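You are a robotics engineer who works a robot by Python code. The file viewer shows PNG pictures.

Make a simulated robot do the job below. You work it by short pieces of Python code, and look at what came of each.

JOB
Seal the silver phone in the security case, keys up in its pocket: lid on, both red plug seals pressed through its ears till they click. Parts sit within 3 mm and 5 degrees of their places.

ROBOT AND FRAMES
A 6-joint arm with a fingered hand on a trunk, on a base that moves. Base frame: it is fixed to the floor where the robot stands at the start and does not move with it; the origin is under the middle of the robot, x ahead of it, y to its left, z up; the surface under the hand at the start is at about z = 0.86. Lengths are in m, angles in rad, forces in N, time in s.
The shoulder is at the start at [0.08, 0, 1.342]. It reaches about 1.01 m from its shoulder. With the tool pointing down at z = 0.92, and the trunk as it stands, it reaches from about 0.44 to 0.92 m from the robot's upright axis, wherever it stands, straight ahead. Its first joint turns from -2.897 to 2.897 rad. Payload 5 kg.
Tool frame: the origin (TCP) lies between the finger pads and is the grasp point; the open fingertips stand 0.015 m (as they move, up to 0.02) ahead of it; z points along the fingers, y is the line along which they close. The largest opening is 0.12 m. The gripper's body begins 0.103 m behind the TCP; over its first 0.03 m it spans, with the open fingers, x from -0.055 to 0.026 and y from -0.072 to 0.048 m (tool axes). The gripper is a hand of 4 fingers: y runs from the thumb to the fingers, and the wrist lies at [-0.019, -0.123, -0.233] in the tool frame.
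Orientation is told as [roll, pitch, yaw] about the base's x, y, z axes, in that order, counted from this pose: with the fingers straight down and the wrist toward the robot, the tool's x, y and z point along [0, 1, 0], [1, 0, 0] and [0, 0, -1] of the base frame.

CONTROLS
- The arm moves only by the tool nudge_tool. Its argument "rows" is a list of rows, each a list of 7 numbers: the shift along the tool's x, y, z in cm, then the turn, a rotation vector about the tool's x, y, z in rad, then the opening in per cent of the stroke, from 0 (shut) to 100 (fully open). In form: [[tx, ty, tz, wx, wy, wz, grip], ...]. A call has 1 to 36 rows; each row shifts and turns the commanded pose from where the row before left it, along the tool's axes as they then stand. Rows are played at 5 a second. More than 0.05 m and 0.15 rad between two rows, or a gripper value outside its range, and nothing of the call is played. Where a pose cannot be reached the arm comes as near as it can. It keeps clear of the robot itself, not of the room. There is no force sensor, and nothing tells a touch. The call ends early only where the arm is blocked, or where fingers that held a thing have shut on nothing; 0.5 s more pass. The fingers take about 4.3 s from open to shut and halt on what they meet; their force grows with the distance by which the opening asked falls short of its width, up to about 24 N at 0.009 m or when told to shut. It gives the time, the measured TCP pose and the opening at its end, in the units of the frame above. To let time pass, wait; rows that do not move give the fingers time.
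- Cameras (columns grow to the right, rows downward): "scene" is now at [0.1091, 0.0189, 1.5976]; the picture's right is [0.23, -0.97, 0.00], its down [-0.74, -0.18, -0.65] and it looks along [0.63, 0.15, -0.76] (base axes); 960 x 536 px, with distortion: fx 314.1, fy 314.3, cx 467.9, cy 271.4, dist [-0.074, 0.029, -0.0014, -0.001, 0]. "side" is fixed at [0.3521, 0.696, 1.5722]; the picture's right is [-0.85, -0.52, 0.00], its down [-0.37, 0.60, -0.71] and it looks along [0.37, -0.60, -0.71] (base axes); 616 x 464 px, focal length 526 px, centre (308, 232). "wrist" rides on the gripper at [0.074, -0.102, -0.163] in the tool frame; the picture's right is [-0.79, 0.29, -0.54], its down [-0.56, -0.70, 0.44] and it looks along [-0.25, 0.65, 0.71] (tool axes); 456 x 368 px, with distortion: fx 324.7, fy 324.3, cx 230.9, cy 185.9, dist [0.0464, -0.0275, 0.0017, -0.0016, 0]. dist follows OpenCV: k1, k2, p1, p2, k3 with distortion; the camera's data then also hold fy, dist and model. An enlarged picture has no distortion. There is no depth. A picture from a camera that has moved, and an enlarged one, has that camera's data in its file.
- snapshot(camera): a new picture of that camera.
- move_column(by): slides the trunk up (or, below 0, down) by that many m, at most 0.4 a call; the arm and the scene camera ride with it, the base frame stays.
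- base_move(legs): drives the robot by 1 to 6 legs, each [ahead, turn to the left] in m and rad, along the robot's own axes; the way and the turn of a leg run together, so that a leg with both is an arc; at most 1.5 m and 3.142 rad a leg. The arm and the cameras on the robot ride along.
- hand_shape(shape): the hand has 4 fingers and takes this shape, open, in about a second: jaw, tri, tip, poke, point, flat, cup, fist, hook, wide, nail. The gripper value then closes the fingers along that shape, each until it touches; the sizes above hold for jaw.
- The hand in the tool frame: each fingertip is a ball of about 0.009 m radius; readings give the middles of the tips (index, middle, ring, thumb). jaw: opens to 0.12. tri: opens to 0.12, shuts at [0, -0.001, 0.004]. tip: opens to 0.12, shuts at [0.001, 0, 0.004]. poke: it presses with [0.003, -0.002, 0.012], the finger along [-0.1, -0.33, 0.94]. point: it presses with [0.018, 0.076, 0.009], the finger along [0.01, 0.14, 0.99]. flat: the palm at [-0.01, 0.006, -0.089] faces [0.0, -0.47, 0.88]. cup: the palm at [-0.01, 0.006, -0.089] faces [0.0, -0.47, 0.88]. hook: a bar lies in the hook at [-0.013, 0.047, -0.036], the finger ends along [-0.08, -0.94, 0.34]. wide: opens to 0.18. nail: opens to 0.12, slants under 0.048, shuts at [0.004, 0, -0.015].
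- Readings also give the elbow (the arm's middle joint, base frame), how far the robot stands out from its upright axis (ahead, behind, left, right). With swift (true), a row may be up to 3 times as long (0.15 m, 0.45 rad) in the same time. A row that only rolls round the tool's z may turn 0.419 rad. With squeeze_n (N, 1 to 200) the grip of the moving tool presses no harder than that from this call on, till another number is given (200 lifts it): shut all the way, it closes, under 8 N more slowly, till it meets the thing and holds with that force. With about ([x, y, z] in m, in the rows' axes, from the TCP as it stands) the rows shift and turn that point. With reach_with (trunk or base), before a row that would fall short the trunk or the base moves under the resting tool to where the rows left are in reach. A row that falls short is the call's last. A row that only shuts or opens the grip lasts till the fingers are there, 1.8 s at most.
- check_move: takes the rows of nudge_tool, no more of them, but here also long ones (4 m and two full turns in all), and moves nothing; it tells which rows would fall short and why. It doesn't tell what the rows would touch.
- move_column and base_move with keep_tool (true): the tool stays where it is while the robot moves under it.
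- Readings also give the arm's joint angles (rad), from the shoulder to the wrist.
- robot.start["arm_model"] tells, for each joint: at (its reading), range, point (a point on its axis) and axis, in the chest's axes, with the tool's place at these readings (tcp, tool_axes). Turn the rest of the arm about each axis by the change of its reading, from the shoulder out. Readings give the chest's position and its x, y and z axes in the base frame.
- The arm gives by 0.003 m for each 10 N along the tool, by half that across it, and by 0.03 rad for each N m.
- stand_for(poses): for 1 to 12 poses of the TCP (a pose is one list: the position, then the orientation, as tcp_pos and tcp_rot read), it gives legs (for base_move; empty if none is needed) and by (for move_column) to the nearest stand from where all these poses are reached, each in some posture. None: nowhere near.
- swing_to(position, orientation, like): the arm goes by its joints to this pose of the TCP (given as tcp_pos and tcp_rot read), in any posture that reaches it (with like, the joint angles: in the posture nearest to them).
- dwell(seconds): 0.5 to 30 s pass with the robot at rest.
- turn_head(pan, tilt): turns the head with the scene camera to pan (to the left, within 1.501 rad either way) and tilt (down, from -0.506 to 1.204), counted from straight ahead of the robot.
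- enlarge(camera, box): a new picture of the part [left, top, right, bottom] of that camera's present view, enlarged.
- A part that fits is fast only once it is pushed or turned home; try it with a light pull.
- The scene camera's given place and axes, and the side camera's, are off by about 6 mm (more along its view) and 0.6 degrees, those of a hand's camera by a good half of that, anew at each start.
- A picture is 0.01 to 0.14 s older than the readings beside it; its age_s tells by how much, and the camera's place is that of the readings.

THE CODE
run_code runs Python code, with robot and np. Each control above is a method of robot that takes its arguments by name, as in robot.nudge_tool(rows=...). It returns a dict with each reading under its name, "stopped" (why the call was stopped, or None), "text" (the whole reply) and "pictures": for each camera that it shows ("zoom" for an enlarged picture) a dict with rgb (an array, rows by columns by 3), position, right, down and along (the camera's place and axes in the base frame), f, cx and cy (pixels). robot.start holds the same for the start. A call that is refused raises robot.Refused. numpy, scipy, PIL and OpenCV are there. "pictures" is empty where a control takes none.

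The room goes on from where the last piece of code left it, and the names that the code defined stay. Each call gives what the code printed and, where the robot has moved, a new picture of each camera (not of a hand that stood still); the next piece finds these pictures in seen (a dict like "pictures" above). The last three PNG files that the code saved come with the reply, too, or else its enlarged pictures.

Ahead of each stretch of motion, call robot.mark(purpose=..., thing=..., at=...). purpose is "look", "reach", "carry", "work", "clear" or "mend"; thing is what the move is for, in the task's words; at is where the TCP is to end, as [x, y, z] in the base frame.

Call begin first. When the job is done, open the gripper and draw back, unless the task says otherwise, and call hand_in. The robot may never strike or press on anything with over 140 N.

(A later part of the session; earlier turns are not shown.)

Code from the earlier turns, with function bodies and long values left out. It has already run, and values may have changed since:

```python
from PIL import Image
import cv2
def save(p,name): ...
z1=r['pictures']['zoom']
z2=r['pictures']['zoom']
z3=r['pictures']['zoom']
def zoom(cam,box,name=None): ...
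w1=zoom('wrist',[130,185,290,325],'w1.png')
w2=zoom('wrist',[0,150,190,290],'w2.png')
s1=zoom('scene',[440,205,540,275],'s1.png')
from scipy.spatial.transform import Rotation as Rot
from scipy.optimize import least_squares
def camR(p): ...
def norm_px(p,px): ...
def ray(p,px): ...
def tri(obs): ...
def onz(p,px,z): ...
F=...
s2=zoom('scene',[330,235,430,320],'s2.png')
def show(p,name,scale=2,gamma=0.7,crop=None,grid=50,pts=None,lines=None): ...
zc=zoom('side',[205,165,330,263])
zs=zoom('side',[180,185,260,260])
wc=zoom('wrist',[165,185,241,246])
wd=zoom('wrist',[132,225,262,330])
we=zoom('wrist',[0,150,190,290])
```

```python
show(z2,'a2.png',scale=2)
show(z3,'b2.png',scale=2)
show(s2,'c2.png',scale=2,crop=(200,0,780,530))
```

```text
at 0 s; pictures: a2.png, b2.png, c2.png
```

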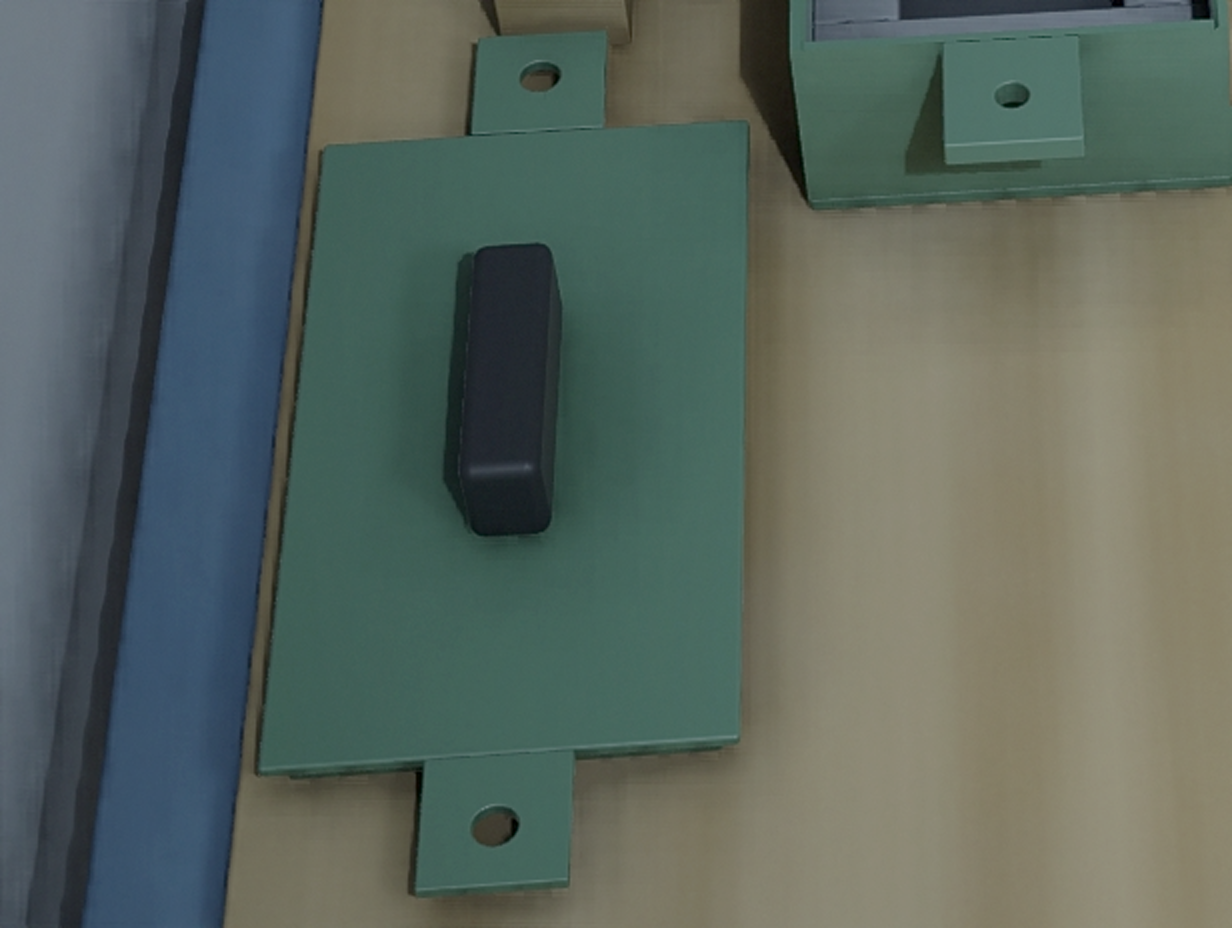

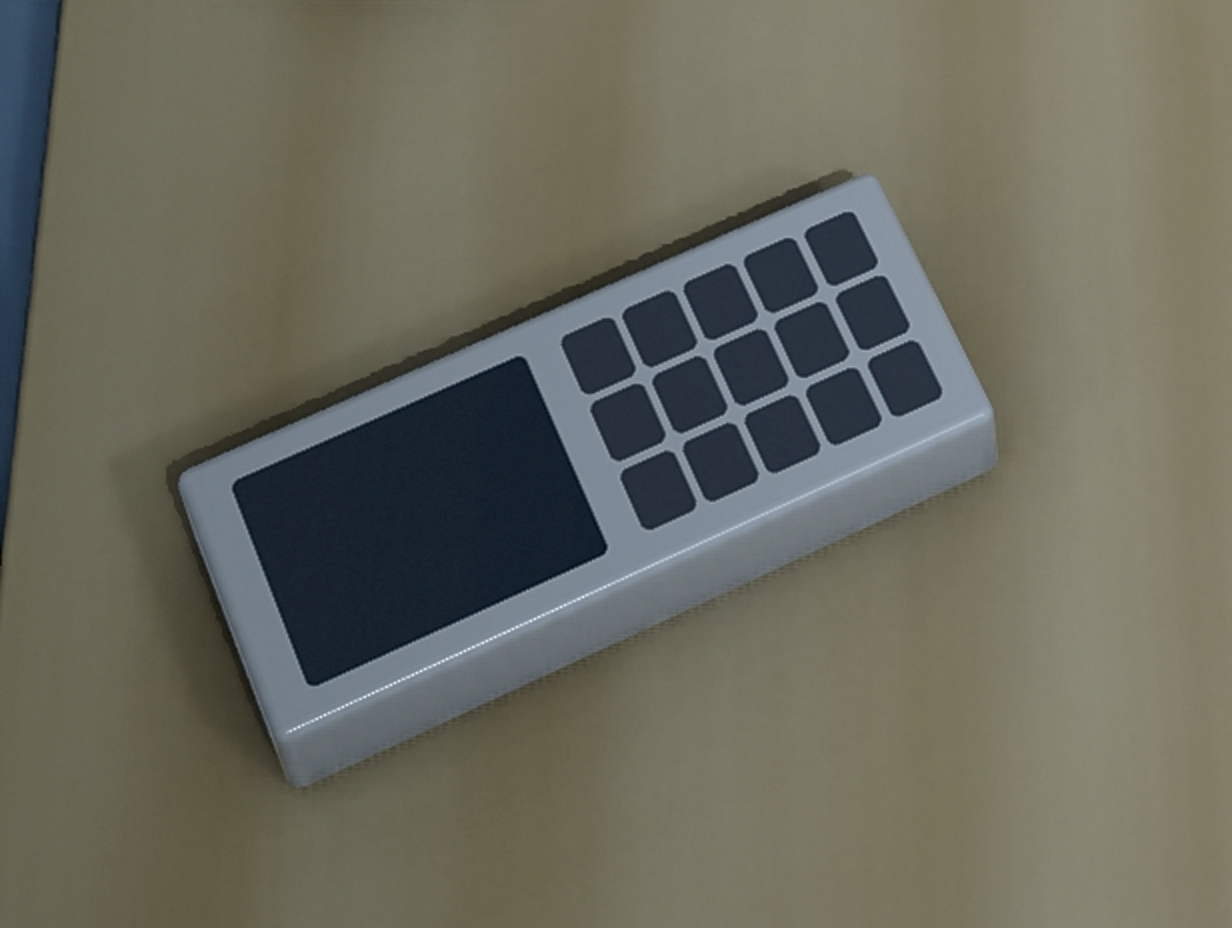

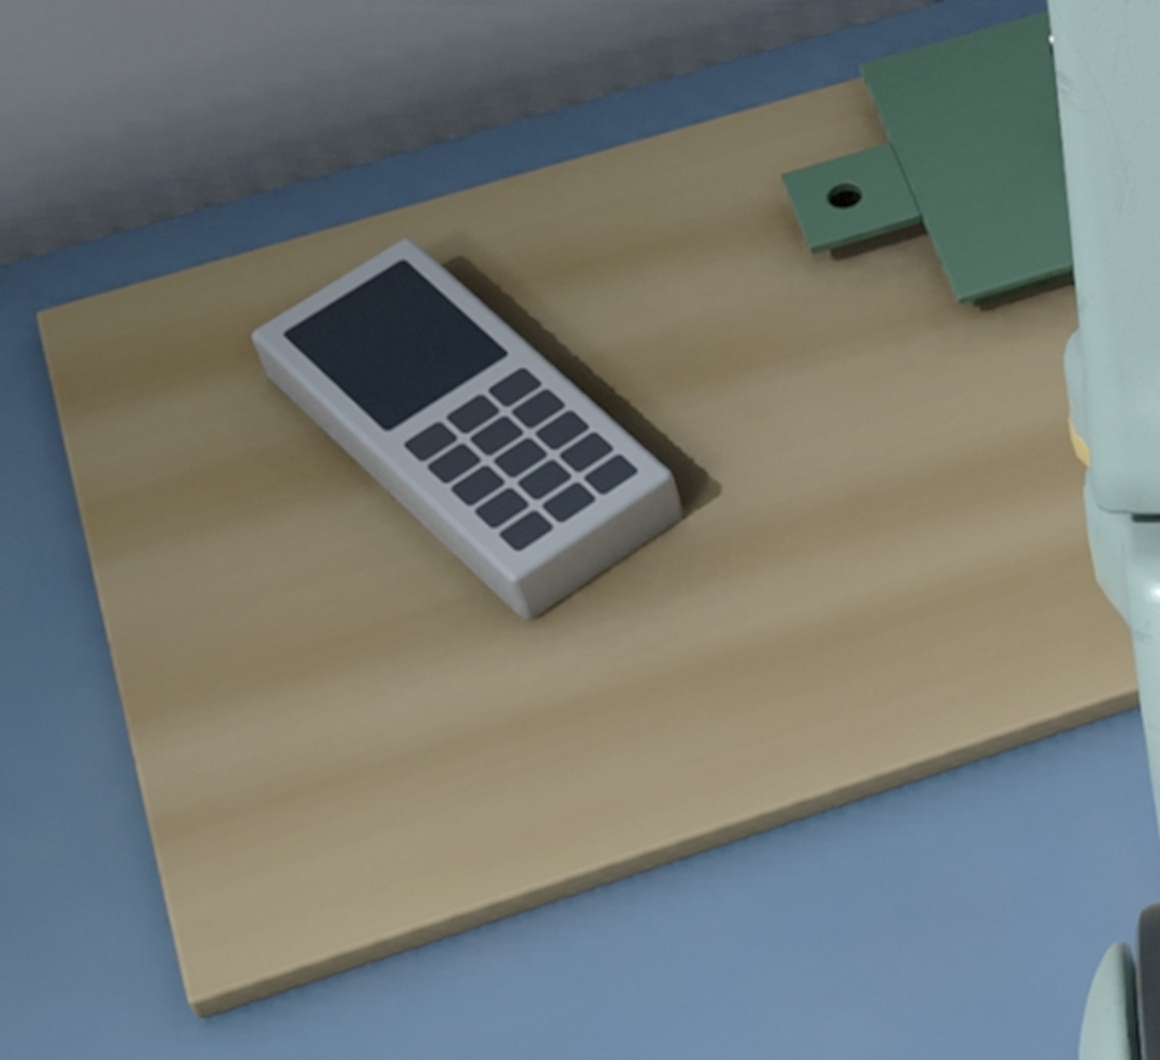

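```python
P0=dict(cx=.787,cy=.131,cyaw=.647,zb=.875,zt=.925,W=.043,L=.08,E=.097,ew=.014,eL=.112,ze=.925,zf=.905,z0=.893,pw=.023,pl=.056,g=.02,wi=.04,li=.077,
 lx=.785,ly=.304,lyaw=.64,lz=.884,lW=.043,lL=.08,lew=.014,leL=.112,hz=.905,hw=.007,hl=.03,
 bx=.874,by=.175,byaw=.64,bz=.895,bw=.014,bl=.045,sd=.025,sz=.92,
 px=.64,py=.45,pyaw=-1.3,pz=.893,phw=.022,phl=.055,sw=.018,s0=.048,s1=.003,kw=.012,k0=-.007,k1=-.045,
 ox=.73,oy=.28,oyaw=.647,ow=.11,ol=.28)
def loc(x,y,yaw,u,v,z):
    c,s=np.cos(yaw),np.sin(yaw); return np.array([x+c*u-s*v,y+s*u+c*v,z])
SG={'FR':(1,-1),'FL':(1,1),'NR':(-1,-1),'NL':(-1,1),'R':(0,-1),'L':(0,1)}
def mp(P,name):
    k,s=name.split('.'); a,b=SG[s]
    C=lambda u,v,z:loc(P['cx'],P['cy'],P['cyaw'],a*u,b*v,z)
    Ld=lambda u,v,z:loc(P['lx'],P['ly'],P['lyaw'],a*u,b*v,z)
    B=lambda u,v,z:loc(P['bx'],P['by'],P['byaw'],a*u,b*v,z)
    Ph=lambda u,v,z:loc(P['px'],P['py'],P['pyaw'],a*u,v,z)
    if k=='hole':return C(0,P['E'],P['ze'])
    if k=='ear':return C(P['ew'],P['eL'],P['ze'])
    if k=='top':return C(P['W'],P['L'],P['zt'])
    if k=='bot':return C(P['W'],P['L'],P['zb'])
    if k=='pk':return C(P['pw'],P['pl'],P['zf'])
    if k=='pkb':return C(P['pw'],P['pl'],P['z0'])
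    if k=='gap':return C(P['pw'],P['g'],P['zf'])
    if k=='gapb':return C(P['pw'],P['g'],P['z0'])
    if k=='fw':return C(P['wi'],P['li'],P['zf'])
    if k=='lhole':return Ld(0,P['E'],P['lz'])
    if k=='lear':return Ld(P['lew'],P['leL'],P['lz'])
    if k=='lid':return Ld(P['lW'],P['lL'],P['lz'])
    if k=='han':return Ld(P['hw'],P['hl'],P['hz'])
    if k=='blk':return B(P['bw'],P['bl'],P['bz'])
    if k=='blkb':return B(P['bw'],P['bl'],P['zb'])
    if k=='seal':return B(0,P['sd'],P['sz'])
    if k=='brd':return loc(P['ox'],P['oy'],P['oyaw'],a*P['ow'],b*P['ol'],P['zb'])
    if k=='ph':return Ph(P['phw'],b*P['phl'],P['pz'])
    if k=='phb':return Ph(P['phw'],b*P['phl'],P['zb'])
    if k=='scr':return Ph(P['sw'],P['s0'] if b>0 else P['s1'],P['pz'])
    if k=='key':return Ph(P['kw'],P['k0'] if b>0 else P['k1'],P['pz'])
OBS=[]
def add(cam,view,p,scale,d,crop=(0,0),sig=1.0):
    for k,px in d.items():
        q=np.array(px)/scale+np.array(crop[:2])
        s=sig*(2.5 if k.split('.')[0] in('han','ph','phb') else 1)
        OBS.append(dict(cam=cam,view=view,R=camR(p),o=np.array(p['position']),n=norm_px(p,q),f=p['f'],k=k,s=s))
add('side',0,zc,2,{'hole.R':(587,96.5),'hole.L':(611,768.5),'ear.FR':(519,62),'ear.NR':(653,56),'ear.FL':(535,826),'ear.NL':(691,819),'top.FR':(369,157),'top.NR':(807,136),'top.NL':(852,693),'top.FL':(362,713),'bot.FL':(384,897),'bot.NL':(857,871),'pk.FR':(478,294),'pk.NR':(716,282),'pk.FL':(484,685),'pk.NL':(737,671),'gap.FR':(479,417),'gap.NR':(722,405),'gap.FL':(482,546),'gap.NL':(730,532),'gapb.FR':(482,455),'gapb.NR':(724,442),'pkb.FR':(482,329),'fw.FR':(392,231),'brd.NR':(893,171),'lhole.R':(81,747.5),'seal.R':(100,313),'seal.L':(89.5,485)})
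add('side',0,zs,2,{'brd.FR':(252,44),'seal.R':(530,164),'seal.L':(516,388),'blk.FR':(463,199),'blk.NR':(641,190),'blk.NL':(625,591),'blk.FL':(436,601),'blkb.NL':(637,682),'lhole.R':(505.5,730),'lear.FR':(415,674),'lear.NR':(604,664),'lid.FR':(188,832),'lid.NR':(810,796)})
add('wrist',1,wc,2,{'seal.L':(397,240),'seal.R':(729,243),'blk.FL':(151,213),'blk.NL':(190,417),'blk.NR':(778,405),'blkb.NL':(127,474),'blkb.NR':(705,457),'lear.FR':(79,213),'lear.NR':(113,420)})
add('wrist',1,wd,3,{'hole.L':(205.5,567.5),'ear.FL':(80,458),'ear.NL':(109,709),'top.FL':(281,174),'top.FR':(1303,118),'top.NL':(398,958),'bot.FL':(138,303),'bot.NL':(233,1024),'pk.FL':(432,371),'pk.FR':(1136,302),'pk.NL':(498,766),'gap.FL':(692,344),'gap.FR':(920,322),'gap.NL':(767,718),'gap.NR':(1002,678),'gapb.FR':(887,341),'gapb.NR':(962,701),'pkb.FR':(1101,322),'fw.FR':(1221,180)},sig=.7)
add('scene',2,s1,2,{'hole.R':(928,337),'ear.FR':(950,281),'ear.NR':(1014,364),'top.FR':(759,223),'top.NR':(963,497),'top.NL':(223,731),'bot.NL':(226,897),'bot.NR':(937,668),'pk.FR':(692,376),'pkb.FR':(692,412),'gap.FR':(530,426),'gapb.FR':(530,460),'gap.FL':(368,473),'gapb.FL':(369,508),'gap.NL':(469,633),'gap.NR':(634,582),'fw.FR':(746,298),'brd.FR':(708,44),'brd.NR':(1184,675),'seal.L':(276,193),'seal.R':(488.5,133),'blk.FL':(166,266),'blk.NL':(216,343),'blk.NR':(591,233),'blk.FR':(539,156),'lhole.R':(109,346),'lear.FR':(141,292),'lear.NR':(189,371)},crop=(180,50))
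add('wrist',1,we,3,{'lid.FL':(162,249),'lid.FR':(1078,292),'lid.NR':(1140,710),'lid.NL':(160,772),'lhole.L':(34,496),'lhole.R':(1184,492),'lear.FR':(1232,432),'lear.NR':(1254,557),'hole.L':(1086,986),'han.FL':(532,405),'han.FR':(884,411),'han.NR':(890,482),'han.NL':(538,484)},sig=.7)
add('side',0,z2,2,{'lid.FR':(324,146),'lid.NR':(748,121),'lid.NL':(739,738),'lid.FL':(257,769),'lhole.R':(540,75.5),'lhole.L':(495,825.5),'lear.FL':(416,888),'lear.NL':(569,879),'lear.FR':(478,38),'lear.NR':(606,31),'han.FR':(475,246),'han.NR':(550,242),'han.NL':(540,468),'han.FL':(461,472)})
add('scene',2,s2,2,{'brd.FL':(38,314),'brd.NL':(195,1003),'lid.FL':(861,66),'lid.NL':(958,297),'lhole.L':(844,195),'lear.FL':(782,175),'lear.NL':(811,248),'scr.FL':(403,259),'scr.NL':(283,334),'scr.NR':(388,432),'scr.FR':(509,353),'key.FL':(515,386),'key.NL':(430,441),'key.NR':(525,530),'key.FR':(611,474),'ph.FL':(406,238),'ph.NL':(250,335),'ph.NR':(516,582),'ph.FR':(674,474),'phb.NR':(529,620),'phb.FR':(683,513)},crop=(200,0))
add('side',0,z3,2,{'scr.FL':(231,483),'scr.NL':(309,688),'scr.NR':(609,552),'scr.FR':(524,355),'key.FL':(598,355),'key.NL':(658,490),'key.NR':(905,378),'key.FR':(841,248),'ph.FL':(176,474),'ph.NL':(284,738),'ph.NR':(993,410),'ph.FR':(873,172),'phb.NL':(298,791),'phb.NR':(999,467)})
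CAMS=['side','scene','wrist']
def solve(verbose=True):
    global P,CE,VE,COV
    keys=list(P0);n=len(keys)
    views=sorted({o['view'] for o in OBS if o['cam']!='side'})
    sg={'side':[.004,.004,.007,.007,.007,.007],'scene':[.004,.004,.007,.007,.007,.007],'wrist':[.0022,.0022,.004,.004,.004,.004]}
    vs=np.array([.0004]*3+[.001]*3)
    def un(x):
        return dict(zip(keys,x[:n])),{c:x[n+6*i:n+6*i+6] for i,c in enumerate(CAMS)},{v:x[n+18+6*i:n+24+6*i] for i,v in enumerate(views)}
    def res(x):
        P,CE,VE=un(x);r=[];cache={};pc={}
        for o in OBS:
            kk=(o['cam'],o['view'])
            if kk not in cache:
                e=CE[o['cam']]+(VE[o['view']] if o['cam']!='side' else 0)
                cache[kk]=(o['R']@Rot.from_rotvec(e[3:]).as_matrix(),o['o']+o['R']@e[:3])
            R,c=cache[kk]
            if o['k'] not in pc: pc[o['k']]=mp(P,o['k']) if 'X' not in o else o['X']
            q=R.T@(pc[o['k']]-c)
            r+=list((q[:2]/q[2]-o['n'])*o['f']/o['s'])
        for c in CAMS:r+=list(CE[c]/sg[c])
        for v in views:r+=list(VE[v]/vs)
        return np.array(r)
    x0=np.r_[[P0[k] for k in keys],np.zeros(18+6*len(views))]
    s=least_squares(res,x0,loss='soft_l1',f_scale=2,x_scale=.001)
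    P,CE,VE=un(s.x);COV=np.linalg.pinv(s.jac.T@s.jac);sd=np.sqrt(np.diag(COV))
    r=res(s.x)[:2*len(OBS)].reshape(-1,2)
    if verbose:
        print('rms',np.sqrt((r**2).mean()))
        print('  '.join(f'{k}={P[k]:.4f}({sd[i]*1000:.1f})' for i,k in enumerate(keys)))
        print(CE);print(VE)
        for o,q in zip(OBS,r):
            if np.linalg.norm(q)>2.5:print(o['cam'],o['view'],o['k'],q)
solve()
```

```text
rms 0.5645386996794286
cx=0.7858(3.8)  cy=0.1286(2.9)  cyaw=0.6293(3.2)  zb=0.8695(5.1)  zt=0.9186(4.7)  W=0.0446(0.4)  L=0.0797(0.7)  E=0.0958(0.8)  ew=0.0138(0.2)  eL=0.1084(1.0)  ze=0.9182(4.7)  zf=0.9009(4.8)  z0=0.8911(4.9)  pw=0.0242(0.2)  pl=0.0556(0.5)  g=0.0182(0.2)  wi=0.0414(0.4)  li=0.0765(0.7)  lx=0.7852(3.7)  ly=0.3023(2.4)  lyaw=0.6339(3.2)  lz=0.8785(5.0)  lW=0.0447(0.4)  lL=0.0793(0.7)  lew=0.0139(0.2)  leL=0.1084(1.0)  hz=0.9001(4.9)  hw=0.0072(0.4)  hl=0.0289(0.4)  bx=0.8754(4.4)  by=0.1727(2.8)  byaw=0.6343(3.7)  bz=0.8886(4.9)  bw=0.0137(0.2)  bl=0.0445(0.4)  sd=0.0249(0.3)  sz=0.9124(4.8)  px=0.6375(2.9)  py=0.4417(2.5)  pyaw=-0.5442(3.9)  pz=0.8858(4.9)  phw=0.0224(0.3)  phl=0.0543(0.5)  sw=0.0173(0.2)  s0=0.0483(0.5)  s1=0.0036(0.3)  kw=0.0120(0.2)  k0=-0.0061(0.3)  k1=-0.0448(0.5)  ox=0.7298(3.4)  oy=0.2762(2.4)  oyaw=0.6368(3.3)  ow=0.1092(1.0)  ol=0.2777(2.4)
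{'side': array([-0.0005, -0.001 , -0.0002, -0.005 ,  0.0047, -0.0031]), 'scene': array([-0.003 ,  0.0037,  0.0009, -0.0054,  0.0036,  0.003 ]), 'wrist': array([ 0.0009, -0.0004,  0.0007,  0.0014, -0.0015, -0.0038])}
{1: array([ 0.    , -0.    ,  0.    ,  0.0001, -0.0001, -0.0002]), 2: array([-0.    ,  0.    ,  0.    , -0.0001,  0.0001,  0.0001])}
wrist 1 gapb.NR [ 0.0185 -2.7456]
at 0 s; pictures: none, as the robot has not moved
```

```python
def camfix(p,cam,view=None):
    e=CE[cam]+(VE[view] if view is not None else 0);R=camR(p)
    return R@Rot.from_rotvec(e[3:]).as_matrix(),np.array(p['position'])+R@e[:3]
def proj(p,cam,X,view=None):
    R,c=camfix(p,cam,view);q=(np.atleast_2d(X)-c)@R
    if 'dist' in p:
        K=np.array([[p['f'],0,p['cx']],[0,p.get('fy',p['f']),p['cy']],[0,0,1]])
        return cv2.projectPoints(q,np.zeros(3),np.zeros(3),K,np.array(p['dist']))[0].reshape(-1,2)
    return q[:,:2]/q[:,2:]*p['f']+[p['cx'],p['cy']]
def show(p,name,scale=2,gamma=0.7,crop=None,pts=None,lines=None,circ=None):
    im=p['rgb'] if isinstance(p,dict) else p
    im=(255*(im/255.)**gamma).astype(np.uint8)
    x0,y0=0,0
    if crop: x0,y0,x1,y1=crop; im=im[y0:y1,x0:x1]
    im=cv2.resize(im,None,fx=scale,fy=scale,interpolation=cv2.INTER_CUBIC).copy()
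    T=lambda q:(int(np.clip(round(((q[0]-x0)*scale-.5)*16),-1e6,1e6)),int(np.clip(round(((q[1]-y0)*scale-.5)*16),-1e6,1e6)))
    if lines is not None:
        for a,b in lines: cv2.line(im,T(a),T(b),(255,255,0),1,cv2.LINE_AA,4)
    if pts is not None:
        for q in pts: cv2.circle(im,T(q),2*16,(255,0,255),-1,cv2.LINE_AA,4)
    if circ is not None:
        for q,r in circ: cv2.circle(im,T(q),int(r*scale*16),(255,128,0),1,cv2.LINE_AA,4)
    Image.fromarray(im).save(name)
R0=np.array([[0,1,0],[1,0,0],[0,0,-1.]]).T
def Rof(rpy): return Rot.from_euler('xyz',rpy).as_matrix()@R0
def rpyof(R): return Rot.from_matrix(R@R0.T).as_euler('xyz')
def tipsW(r): return np.array(r['tcp_pos'])+np.array(r['fingertips'])@Rof(r['tcp_rot']).T
def tipcirc(p,cam,r):
    T=tipsW(r);R,c=camfix(p,cam)
    return [(q,.009*p['f']/((t-c)@R[:,2])) for q,t in zip(proj(p,cam,T),T)]
last=robot.start
h1=zoom('side',[205,40,395,195]);show(h1,'a.png',circ=tipcirc(h1,'side',last))
h2=zoom('scene',[365,100,525,200]);show(h2,'b.png',scale=1.5,circ=tipcirc(h2,'scene',last))
h3=robot.start['pictures']['wrist'];show(h3,'c.png',scale=2.5,circ=tipcirc(h3,'wrist',last))
def ray2(p,cam,px,view=None):
    n=norm_px(p,px);R,c=camfix(p,cam,view);d=R@np.array([n[0],n[1],1.]);return c,d/np.linalg.norm(d)
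def onz2(p,cam,px,z,view=None):
    o,d=ray2(p,cam,px,view);return o+d*(z-o[2])/d[2]
sc=robot.start['pictures']['scene']
for q in [(277,432),(580,312),(271,277),(571,191)]:print(onz2(sc,'scene',q,.86))
```

```text
[0.1639 0.4631 0.86  ]
[ 0.6343 -0.1769  0.86  ]
[0.5466 0.7452 0.86  ]
[ 1.2032 -0.1423  0.86  ]
at 0 s; pictures: a.png, b.png, c.png
```

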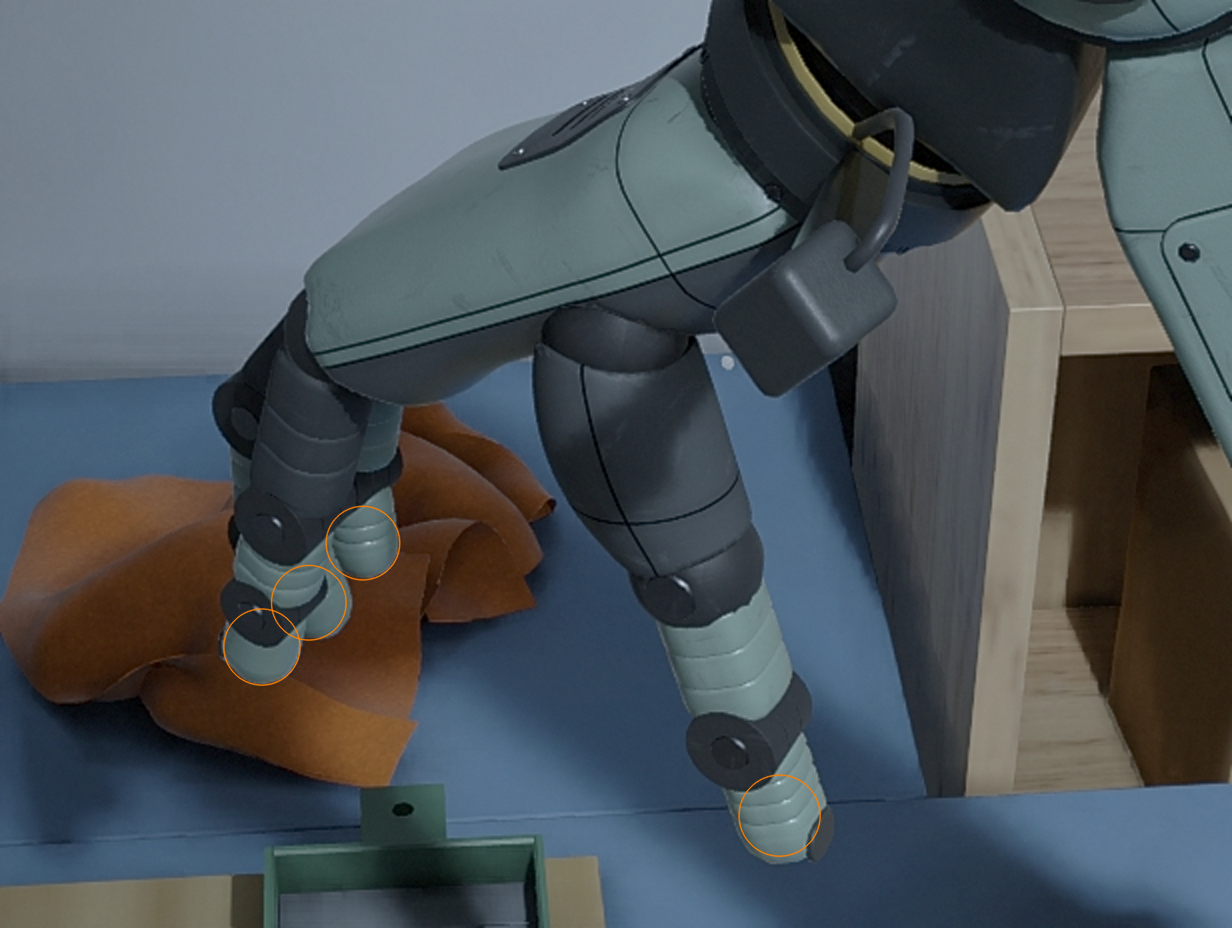

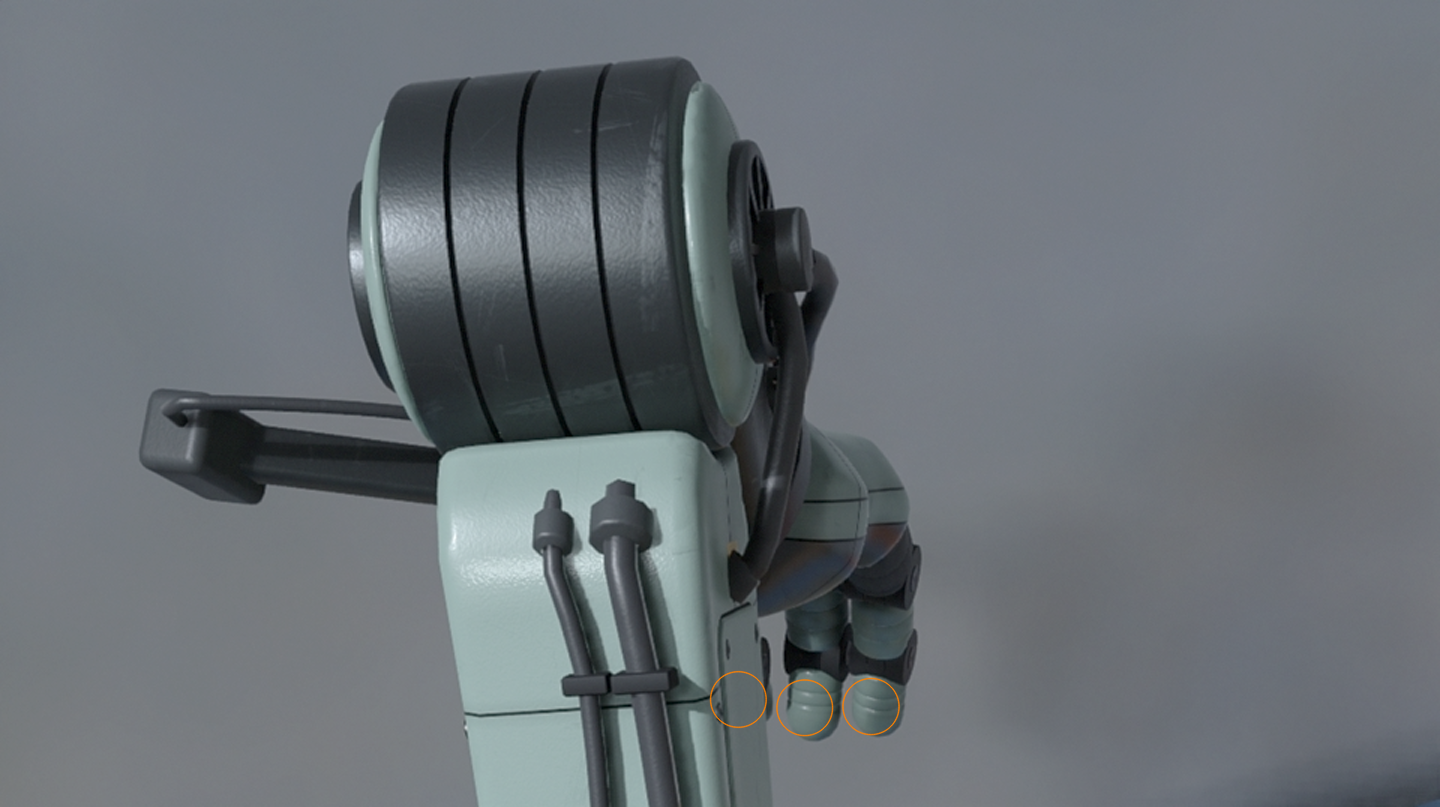

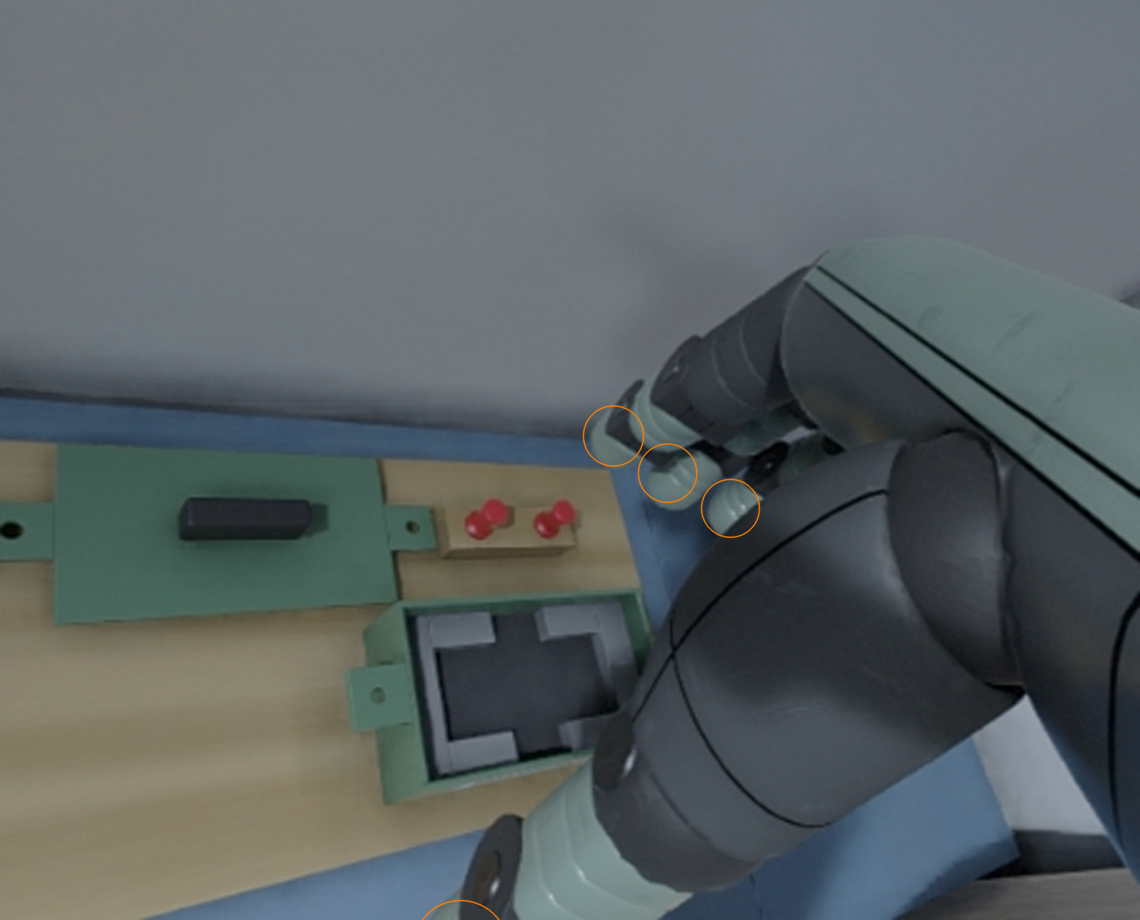

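```python
def rel_row(p0,Ra,p1,Rb,g):
    return list(Ra.T@(p1-p0)*100)+list(Rot.from_matrix(Ra.T@Rb).as_rotvec())+[g]
def cur(r): return np.array(r['tcp_pos']),Rof(r['tcp_rot'])
def chk(poses,r=None):
    p,R=cur(r or last);rows=[]
    for q,rpy in poses:
        q=np.array(q);Rb=Rof(rpy);rows.append([float(x) for x in rel_row(p,R,q,Rb,50)]);p,R=q,Rb
    return robot.check_move(rows=rows)
ph=[P['px'],P['py']];cs=[P['cx'],P['cy']];ld=[P['lx'],P['ly']]
Y=[0,0,.63]
sR=list(mp(P,'seal.R')[:2]);sL=list(mp(P,'seal.L')[:2]);hR=list(mp(P,'hole.R')[:2]);hL=list(mp(P,'hole.L')[:2])
poses=[(ph+[.95],[0,0,P['pyaw']]),(ph+[.885],[0,0,P['pyaw']]),(ph+[.97],[0,0,P['pyaw']]),(cs+[.97],Y),(cs+[.905],Y),(cs+[.97],Y),(ld+[.97],Y),(ld+[.89],Y),(ld+[.97],Y),(sR+[.98],Y),(sR+[.9],Y),(sR+[.98],Y),(hR+[.98],Y),(hR+[.93],Y),(hR+[.99],Y),(sL+[.98],Y),(sL+[.9],Y),(sL+[.98],Y),(hL+[.98],Y),(hL+[.93],Y)]
print(chk(poses)['text'])
print(robot.stand_for(poses=[[float(x) for x in list(poses[i][0])+list(poses[i][1])] for i in (0,1,3,4,7,9,10,13,19)])['text'])
sw1=zoom('side',[0,290,140,460]);show(sw1,'a.png',scale=1.5)
sw2=zoom('scene',[235,135,315,195]);show(sw2,'b.png',scale=1)
```

```text
would fall short: row 11 (row 11: the arm is stretched; short by 0.017 m and 0.0 rad; another posture of the arm reaches the last pose; with reach_with the robot looks for a place from which the rows are in reach)
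fingertips at the last pose, as now bent (base frame): [[0.78, 0.253, 0.925], [0.794, 0.235, 0.924], [0.807, 0.218, 0.929], [0.674, 0.166, 0.927]]
legs: [[0.0, -0.464], [0.1677, 0.0], [0.0, 0.464]]
by: 0.0
at 0 s; pictures: scene, wrist, side, a.png, b.png
```

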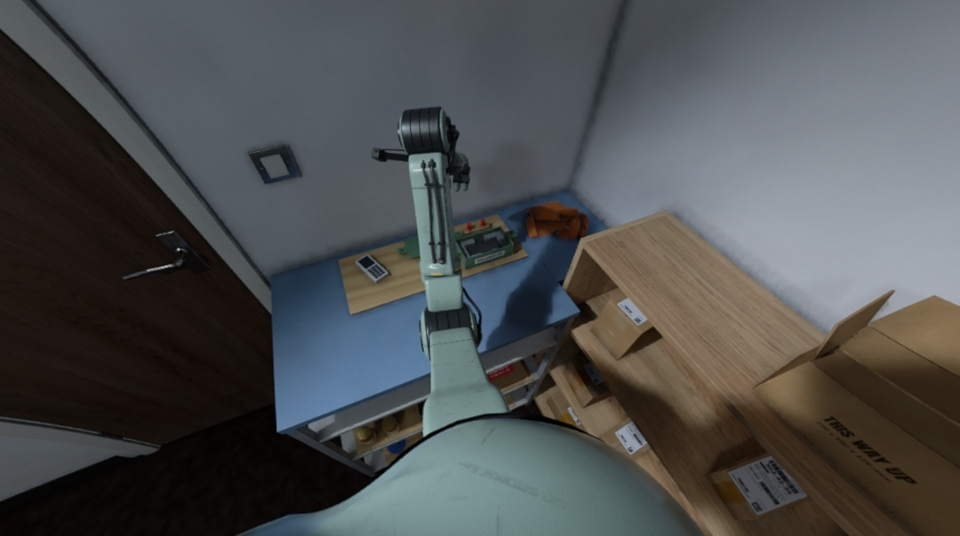

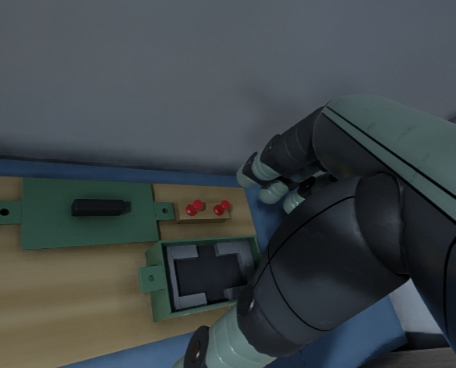

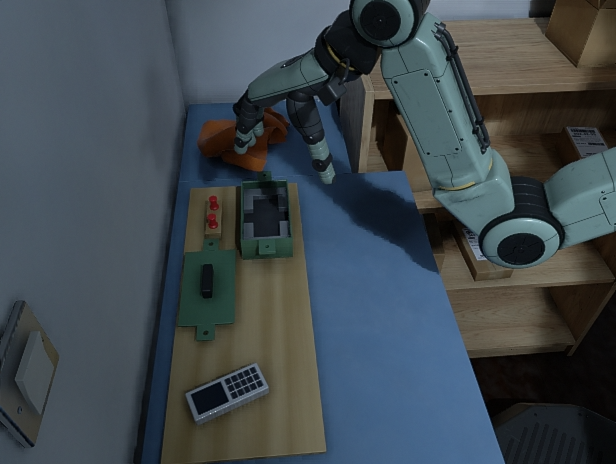

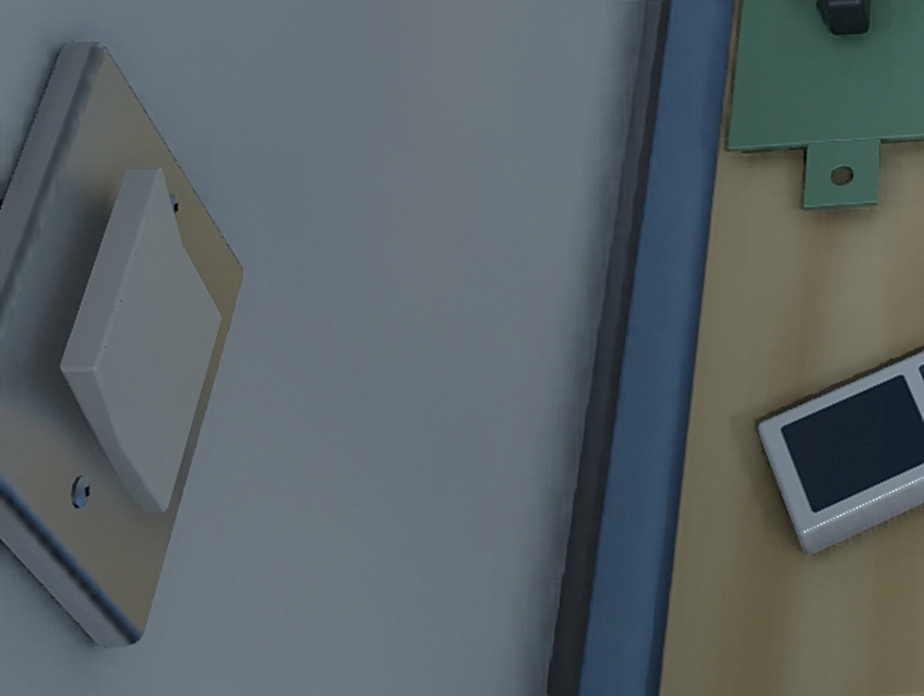

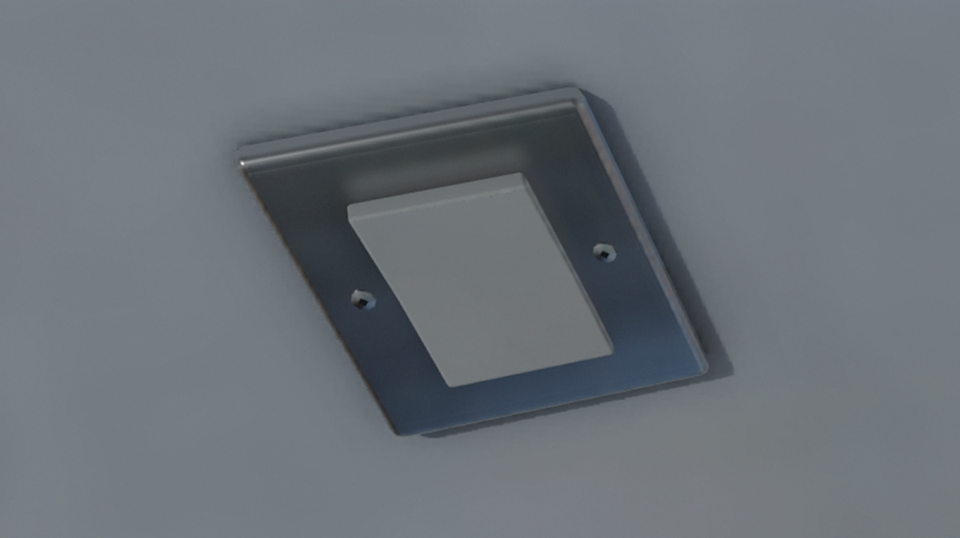

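```python
def tri2(obs):
    A=np.zeros((3,3));b=np.zeros(3);rs=[]
    for ob in obs:
        o,d=ray2(*ob);M=np.eye(3)-np.outer(d,d);A+=M;b+=M@o;rs.append((o,M))
    X=np.linalg.solve(A,b)
    return X,np.array([np.linalg.norm(M@(X-o)) for o,M in rs])*1000
U=np.array([np.cos(P['oyaw']),np.sin(P['oyaw']),0]);V=np.array([-U[1],U[0],0])
X,e=tri2([(sw1,'side',(82/1.5,491/1.5)),(sw2,'scene',(363,300))]);print(X,e,X@U,X@V)
for k in ['lhole.L','seal.L','hole.L','ph.FL','ph.NL','brd.FL']:print(k,mp(P,k)@U,mp(P,k)@V)
AM=robot.start['arm_model']
def fk(q,ch=np.array([0,0,1.3412]),allp=False):
    T=np.eye(4);pts=[]
    for i in range(7):
        a=np.array(AM['axis'][i]);p=np.array(AM['point'][i]);pts.append(T[:3,:3]@p+T[:3,3]+ch)
        if np.linalg.norm(a)<.5:continue
        R=Rot.from_rotvec(a/np.linalg.norm(a)*(q[i]-AM['at'][i])).as_matrix();M=np.eye(4);M[:3,:3]=R;M[:3,3]=p-R@p;T=T@M
    out=T[:3,:3]@np.array(AM['tcp'])+T[:3,3]+ch,T[:3,:3]@np.array(AM['tool_axes']).T
    return (*out,np.array(pts)) if allp else out
def ik(p,R,q0,ch=np.array([0,0,1.3412])):
    def f(q):
        a,B=fk(q,ch);return np.r_[a-p,.3*Rot.from_matrix(B@R.T).as_rotvec(),q[2]]
    s=least_squares(f,q0);return s.x,np.linalg.norm(s.fun)
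for dz in (0,-.06):
    q=np.array(last['joint angles']);print('dz',dz)
    for pp,rpy in poses:
        q,e=ik(np.array(pp),Rof(rpy),q if q[3]>.3 else np.array(last['joint angles']),np.array([0,0,1.3412+dz]));print(np.round(pp,3),q.round(2),round(e,4))
```

```text
[0.6341 0.6506 1.1934] [0.1353 0.1353] 0.896683910925767 0.1460495268552796
lhole.L 0.811352260185184 -0.12817329164323737
seal.L 0.8065416061217833 -0.3567884432044295
hole.L 0.7089670230633249 -0.26812795779106224
ph.FL 0.8339505068183154 -0.024084814495047617
ph.NL 0.8169351649966891 0.01733022700195889
brd.FL 0.8601603586361414 0.06589465719052796
dz 0
[0.638 0.442 0.95 ] [-0.84  0.84 -0.    1.1  -0.64 -1.75  1.2 ] 0.0
[0.638 0.442 0.885] [-0.84  0.8   0.    0.98 -0.63 -1.62  1.29] 0.0
[0.638 0.442 0.97 ] [-0.84  0.85  0.    1.13 -0.65 -1.79  1.17] 0.0
[0.786 0.129 0.97 ] [-0.07  0.75  0.    1.34  0.33 -1.52 -0.48] 0.0
[0.786 0.129 0.905] [-0.07  0.69  0.    1.25  0.33 -1.38 -0.53] 0.0
[0.786 0.129 0.97 ] [-0.07  0.75  0.    1.34  0.33 -1.52 -0.48] 0.0
[0.785 0.302 0.97 ] [-0.33  0.84  0.    1.16  0.18 -1.38 -0.27] 0.0
[0.785 0.302 0.89 ] [-0.33  0.78 -0.    1.03  0.19 -1.19 -0.31] 0.0
[0.785 0.302 0.97 ] [-0.33  0.84  0.    1.16  0.18 -1.38 -0.27] 0.0
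[0.89  0.153 0.98 ] [-0.09  1.12  0.    0.6   0.34 -1.17 -0.58] 0.0
[0.89  0.153 0.9  ] [-0.09  1.19 -0.    0.21  0.42 -0.87 -0.72] 0.003
[0.89  0.153 0.98 ] [-0.09  1.12  0.    0.6   0.34 -1.17 -0.58] 0.0
[0.842 0.051 0.98 ] [ 0.05  0.91  0.    1.04  0.39 -1.43 -0.63] 0.0
[0.842 0.051 0.93 ] [ 0.05  0.88 -0.    0.96  0.4  -1.33 -0.68] 0.0
[0.842 0.051 0.99 ] [ 0.05  0.92 -0.    1.05  0.39 -1.45 -0.63] 0.0
[0.861 0.193 0.98 ] [-0.15  1.   -0.    0.85  0.29 -1.28 -0.48] 0.0
[0.861 0.193 0.9  ] [-0.15  0.98  0.    0.67  0.32 -1.08 -0.55] 0.0
[0.861 0.193 0.98 ] [-0.15  1.   -0.    0.85  0.29 -1.28 -0.48] 0.0
[0.729 0.206 0.98 ] [-0.21  0.65  0.    1.56  0.25 -1.61 -0.34] 0.0
[0.729 0.206 0.93 ] [-0.21  0.6  -0.    1.5   0.25 -1.5  -0.36] 0.0
dz -0.06
[0.638 0.442 0.95 ] [-0.84  0.89  0.    1.17 -0.66 -1.85  1.12] 0.0
[0.638 0.442 0.885] [-0.84  0.83 -0.    1.09 -0.64 -1.74  1.21] 0.0
[0.638 0.442 0.97 ] [-0.84  0.92  0.    1.19 -0.67 -1.88  1.1 ] 0.0
[0.786 0.129 0.97 ] [-0.07  0.82  0.    1.39  0.33 -1.64 -0.44] 0.0
[0.786 0.129 0.905] [-0.07  0.74 -0.    1.34  0.33 -1.51 -0.49] 0.0
[0.786 0.129 0.97 ] [-0.07  0.82  0.    1.39  0.33 -1.64 -0.44] 0.0
[0.785 0.302 0.97 ] [-0.33  0.9  -0.    1.22  0.18 -1.49 -0.25] 0.0
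[0.785 0.302 0.89 ] [-0.33  0.82 -0.    1.13  0.18 -1.33 -0.28] 0.0
[0.785 0.302 0.97 ] [-0.33  0.9  -0.    1.22  0.18 -1.49 -0.25] 0.0
[0.89  0.153 0.98 ] [-0.09  1.16 -0.    0.7   0.33 -1.3  -0.54] 0.0
[0.89  0.153 0.9  ] [-0.09  1.12 -0.    0.55  0.35 -1.12 -0.61] 0.0
[0.89  0.153 0.98 ] [-0.09  1.16  0.    0.7   0.33 -1.3  -0.54] 0.0
[0.842 0.051 0.98 ] [ 0.05  0.97 -0.    1.1   0.39 -1.54 -0.59] 0.0
[0.842 0.051 0.93 ] [ 0.05  0.92  0.    1.05  0.39 -1.45 -0.63] 0.0
[0.842 0.051 0.99 ] [ 0.05  0.99 -0.    1.1   0.39 -1.56 -0.58] 0.0
[0.861 0.193 0.98 ] [-0.15  1.06 -0.    0.92  0.29 -1.39 -0.45] 0.0
[0.861 0.193 0.9  ] [-0.15  0.99 -0.    0.82  0.3  -1.24 -0.5 ] 0.0
[0.861 0.193 0.98 ] [-0.15  1.06  0.    0.92  0.29 -1.39 -0.45] 0.0
[0.729 0.206 0.98 ] [-0.21  0.74 -0.    1.6   0.25 -1.73 -0.3 ] 0.0
[0.729 0.206 0.93 ] [-0.21  0.67 -0.    1.57  0.25 -1.63 -0.33] 0.0
at 0 s; pictures: none, as the robot has not moved
```

```python
from scipy.spatial.transform import Slerp
def brief(r):
    print('t',r['t'],'stopped',r['stopped'],'pos',r['tcp_pos'],'rot',r['tcp_rot'],'w',r['width'],'\n tips',np.array(r['fingertips'])[[0,3]].tolist(),'q',r['joint angles'],'chest',r['chest position'])
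CMD=[np.array(last['tcp_pos']),Rof([0,0,0])];GR=100
def path(pts,n,blend=.03,ease=True):
    pts=[np.array(p,float) for p in pts];dense=[pts[0]]
    for i in range(1,len(pts)-1):
        a,b,c=pts[i-1:i+2];la,lc=np.linalg.norm(b-a),np.linalg.norm(c-b)
        s=b+(a-b)/la*min(blend,la*.5);e=b+(c-b)/lc*min(blend,lc*.5)
        dense+=[(1-t)**2*s+2*t*(1-t)*b+t*t*e for t in np.linspace(0,1,15)]
    dense.append(pts[-1]);dense=np.array(dense)
    L=np.r_[0,np.cumsum(np.linalg.norm(np.diff(dense,axis=0),axis=1)+1e-9)]
    t=np.arange(1,n+1)/n;s=(.5-.5*np.cos(np.pi*t)) if ease else t
    return np.array([np.interp(s*L[-1],L,dense[:,k]) for k in range(3)]).T,s
def plan(wps,rpy,g,n,blend=.03,rwin=(0,1),gwin=(0,1),ease=True):
    p,R=CMD;Rb=R if rpy is None else (Rof(rpy) if np.ndim(rpy)==1 else rpy)
    ps,s=path([p]+list(wps),n,blend,ease);sl=Slerp([0,1],Rot.from_matrix([R,Rb]));rows=[]
    for i,(q,u) in enumerate(zip(ps,s)):
        Rn=sl(float(np.clip((u-rwin[0])/(rwin[1]-rwin[0]),0,1))).as_matrix()
        gg=GR+(g-GR)*float(np.clip(((i+1)/n-gwin[0])/(gwin[1]-gwin[0]),0,1))
        rows.append([float(x) for x in rel_row(p,R,q,Rn,gg)]);p,R=q,Rn
    return rows,p,R
def go(wps,rpy=None,g=None,n=8,sq=None,**kw):
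    global CMD,GR,last
    g=GR if g is None else g
    rows,p,R=plan(wps,rpy,g,n,**kw)
    r=robot.nudge_tool(rows=rows,**({'squeeze_n':sq} if sq else {}))
    CMD=[p,R];GR=g;last=r;brief(r);print(' cmd',p,rpyof(R),'err mm',(np.array(r['tcp_pos'])-p)*1000);return r
def mark(pu,th,at): robot.mark(purpose=pu,thing=th,at=[float(x) for x in at])
mark('reach','silver phone',ph+[.885])
r=robot.hand_shape(shape='tip');print(r['text'])
r=go([ph+[.945]],[0,0,P['pyaw']],52,n=13,gwin=(0,.8))
print(r['text'])
```

```text
t: 0.9
tcp_pos: [0.681, 0.217, 1.1312]
tcp_rot: [-0.001, -0.004, 0.001]
width: 0.116
shape: tip
fingertips: [[0.0016, 0.0642, 0.005], [-0.0113, -0.0044, -0.05], [-0.0331, -0.0093, -0.063], [0.0002, -0.0701, 0.0016]]
joint angles: [-0.391, 0.798, 0.0, 1.838, -0.257, -2.011, 0.206]
elbow: [0.375, 0.1172, 1.0862]
trunk travel left (down, up): [-0.621, 0.219]
robot x, y, heading: [-0.0013, -0.0009, 0.001]
stands out: [0.758, 0.296, 0.338, 0.338]
chest position: [0.0002, 0.0006, 1.3412]
chest axes: [[1.0, 0.0, 0.0], [0.0, 1.0, -0.0001], [0.0, 0.0001, 1.0]]
head pan, tilt: [0.234, 0.867]
t 4.0 stopped None pos [0.6403, 0.4428, 0.9436] rot [0.0, -0.008, -0.545] w 0.0623 
 tips [[-0.0005, 0.0393, 0.0055], [-0.0001, -0.0416, 0.0037]] q [-0.836, 0.833, 0.0, 1.086, -0.649, -1.731, 1.211] chest [0.0002, 0.0007, 1.3412]
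 cmd [0.6375 0.4417 0.945 ] [ 0.      0.     -0.5442] err mm [ 2.7511  1.1344 -1.4   ]
t: 4.0
tcp_pos: [0.6403, 0.4428, 0.9436]
tcp_rot: [0.0, -0.008, -0.545]
width: 0.0623
shape: tip
fingertips: [[-0.0005, 0.0393, 0.0055], [-0.0114, -0.0043, -0.0559], [-0.0335, -0.0082, -0.0647], [-0.0001, -0.0416, 0.0037]]
joint angles: [-0.836, 0.833, 0.0, 1.086, -0.649, -1.731, 1.211]
elbow: [0.2998, 0.2433, 1.0952]
joints allow a turn about the tool's z of: [0.524, -2.618]
trunk travel left (down, up): [-0.621, 0.219]
robot x, y, heading: [-0.0013, -0.0009, 0.001]
stands out: [0.702, 0.296, 0.586, 0.338]
chest position: [0.0002, 0.0007, 1.3412]
chest axes: [[1.0, 0.0, 0.0], [0.0, 1.0, -0.0001], [0.0, 0.0001, 1.0]]
head pan, tilt: [0.234, 0.867]
at 4 s; pictures: scene, wrist, side
```

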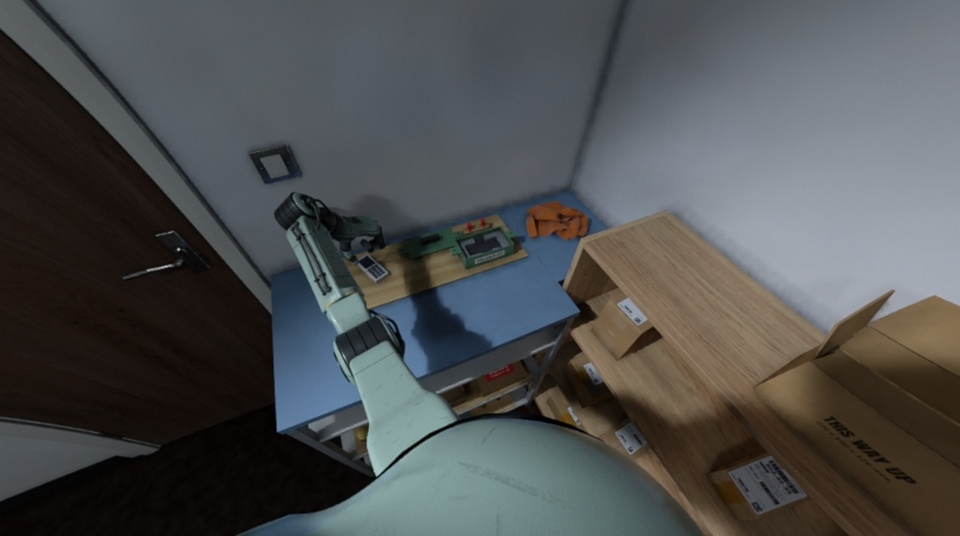

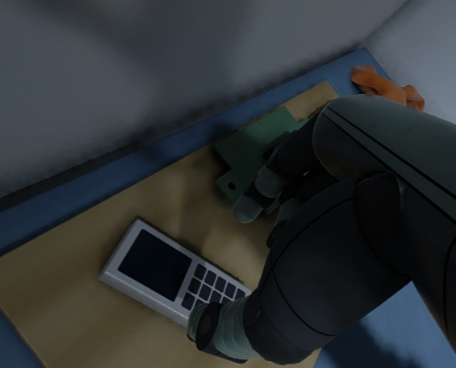

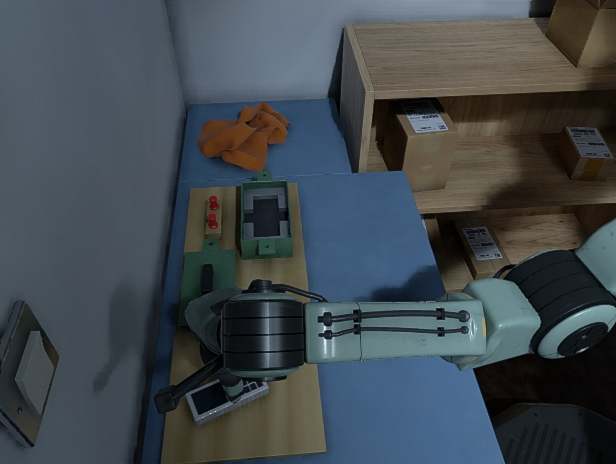

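```python
r=robot.snapshot(camera='wrist');print(r['text']);
wa=zoom('wrist',[85,165,295,345]);show(wa,'a.png',scale=3,gamma=.6,circ=tipcirc(wa,'wrist',last))
sa=zoom('scene',[310,205,420,290]);show(sa,'b.png',scale=1.5,gamma=.6,circ=tipcirc(sa,'scene',last))
wb=seen['wrist'];show(wb,'c.png',scale=3,gamma=.6,pts=proj(wb,'wrist',[mp(P,k) for k in ['brd.FL','brd.FR','lid.FL','lid.FR','lhole.L','ph.FL','ph.NL']]))
print({a:b for a,b in wa.items() if a!='rgb'})
```

```text
taken
{'position': array([0.5892, 0.559 , 1.1049]), 'right': array([-0.1664, -0.8227,  0.5435]), 'down': array([-0.8856, -0.1177, -0.4494]), 'along': array([ 0.4337, -0.5561, -0.709 ]), 'f': 678.7, 'cx': 311.9, 'cy': 43.6, 'age_s': 0.037}
at 4 s; pictures: a.png, b.png, c.png
```

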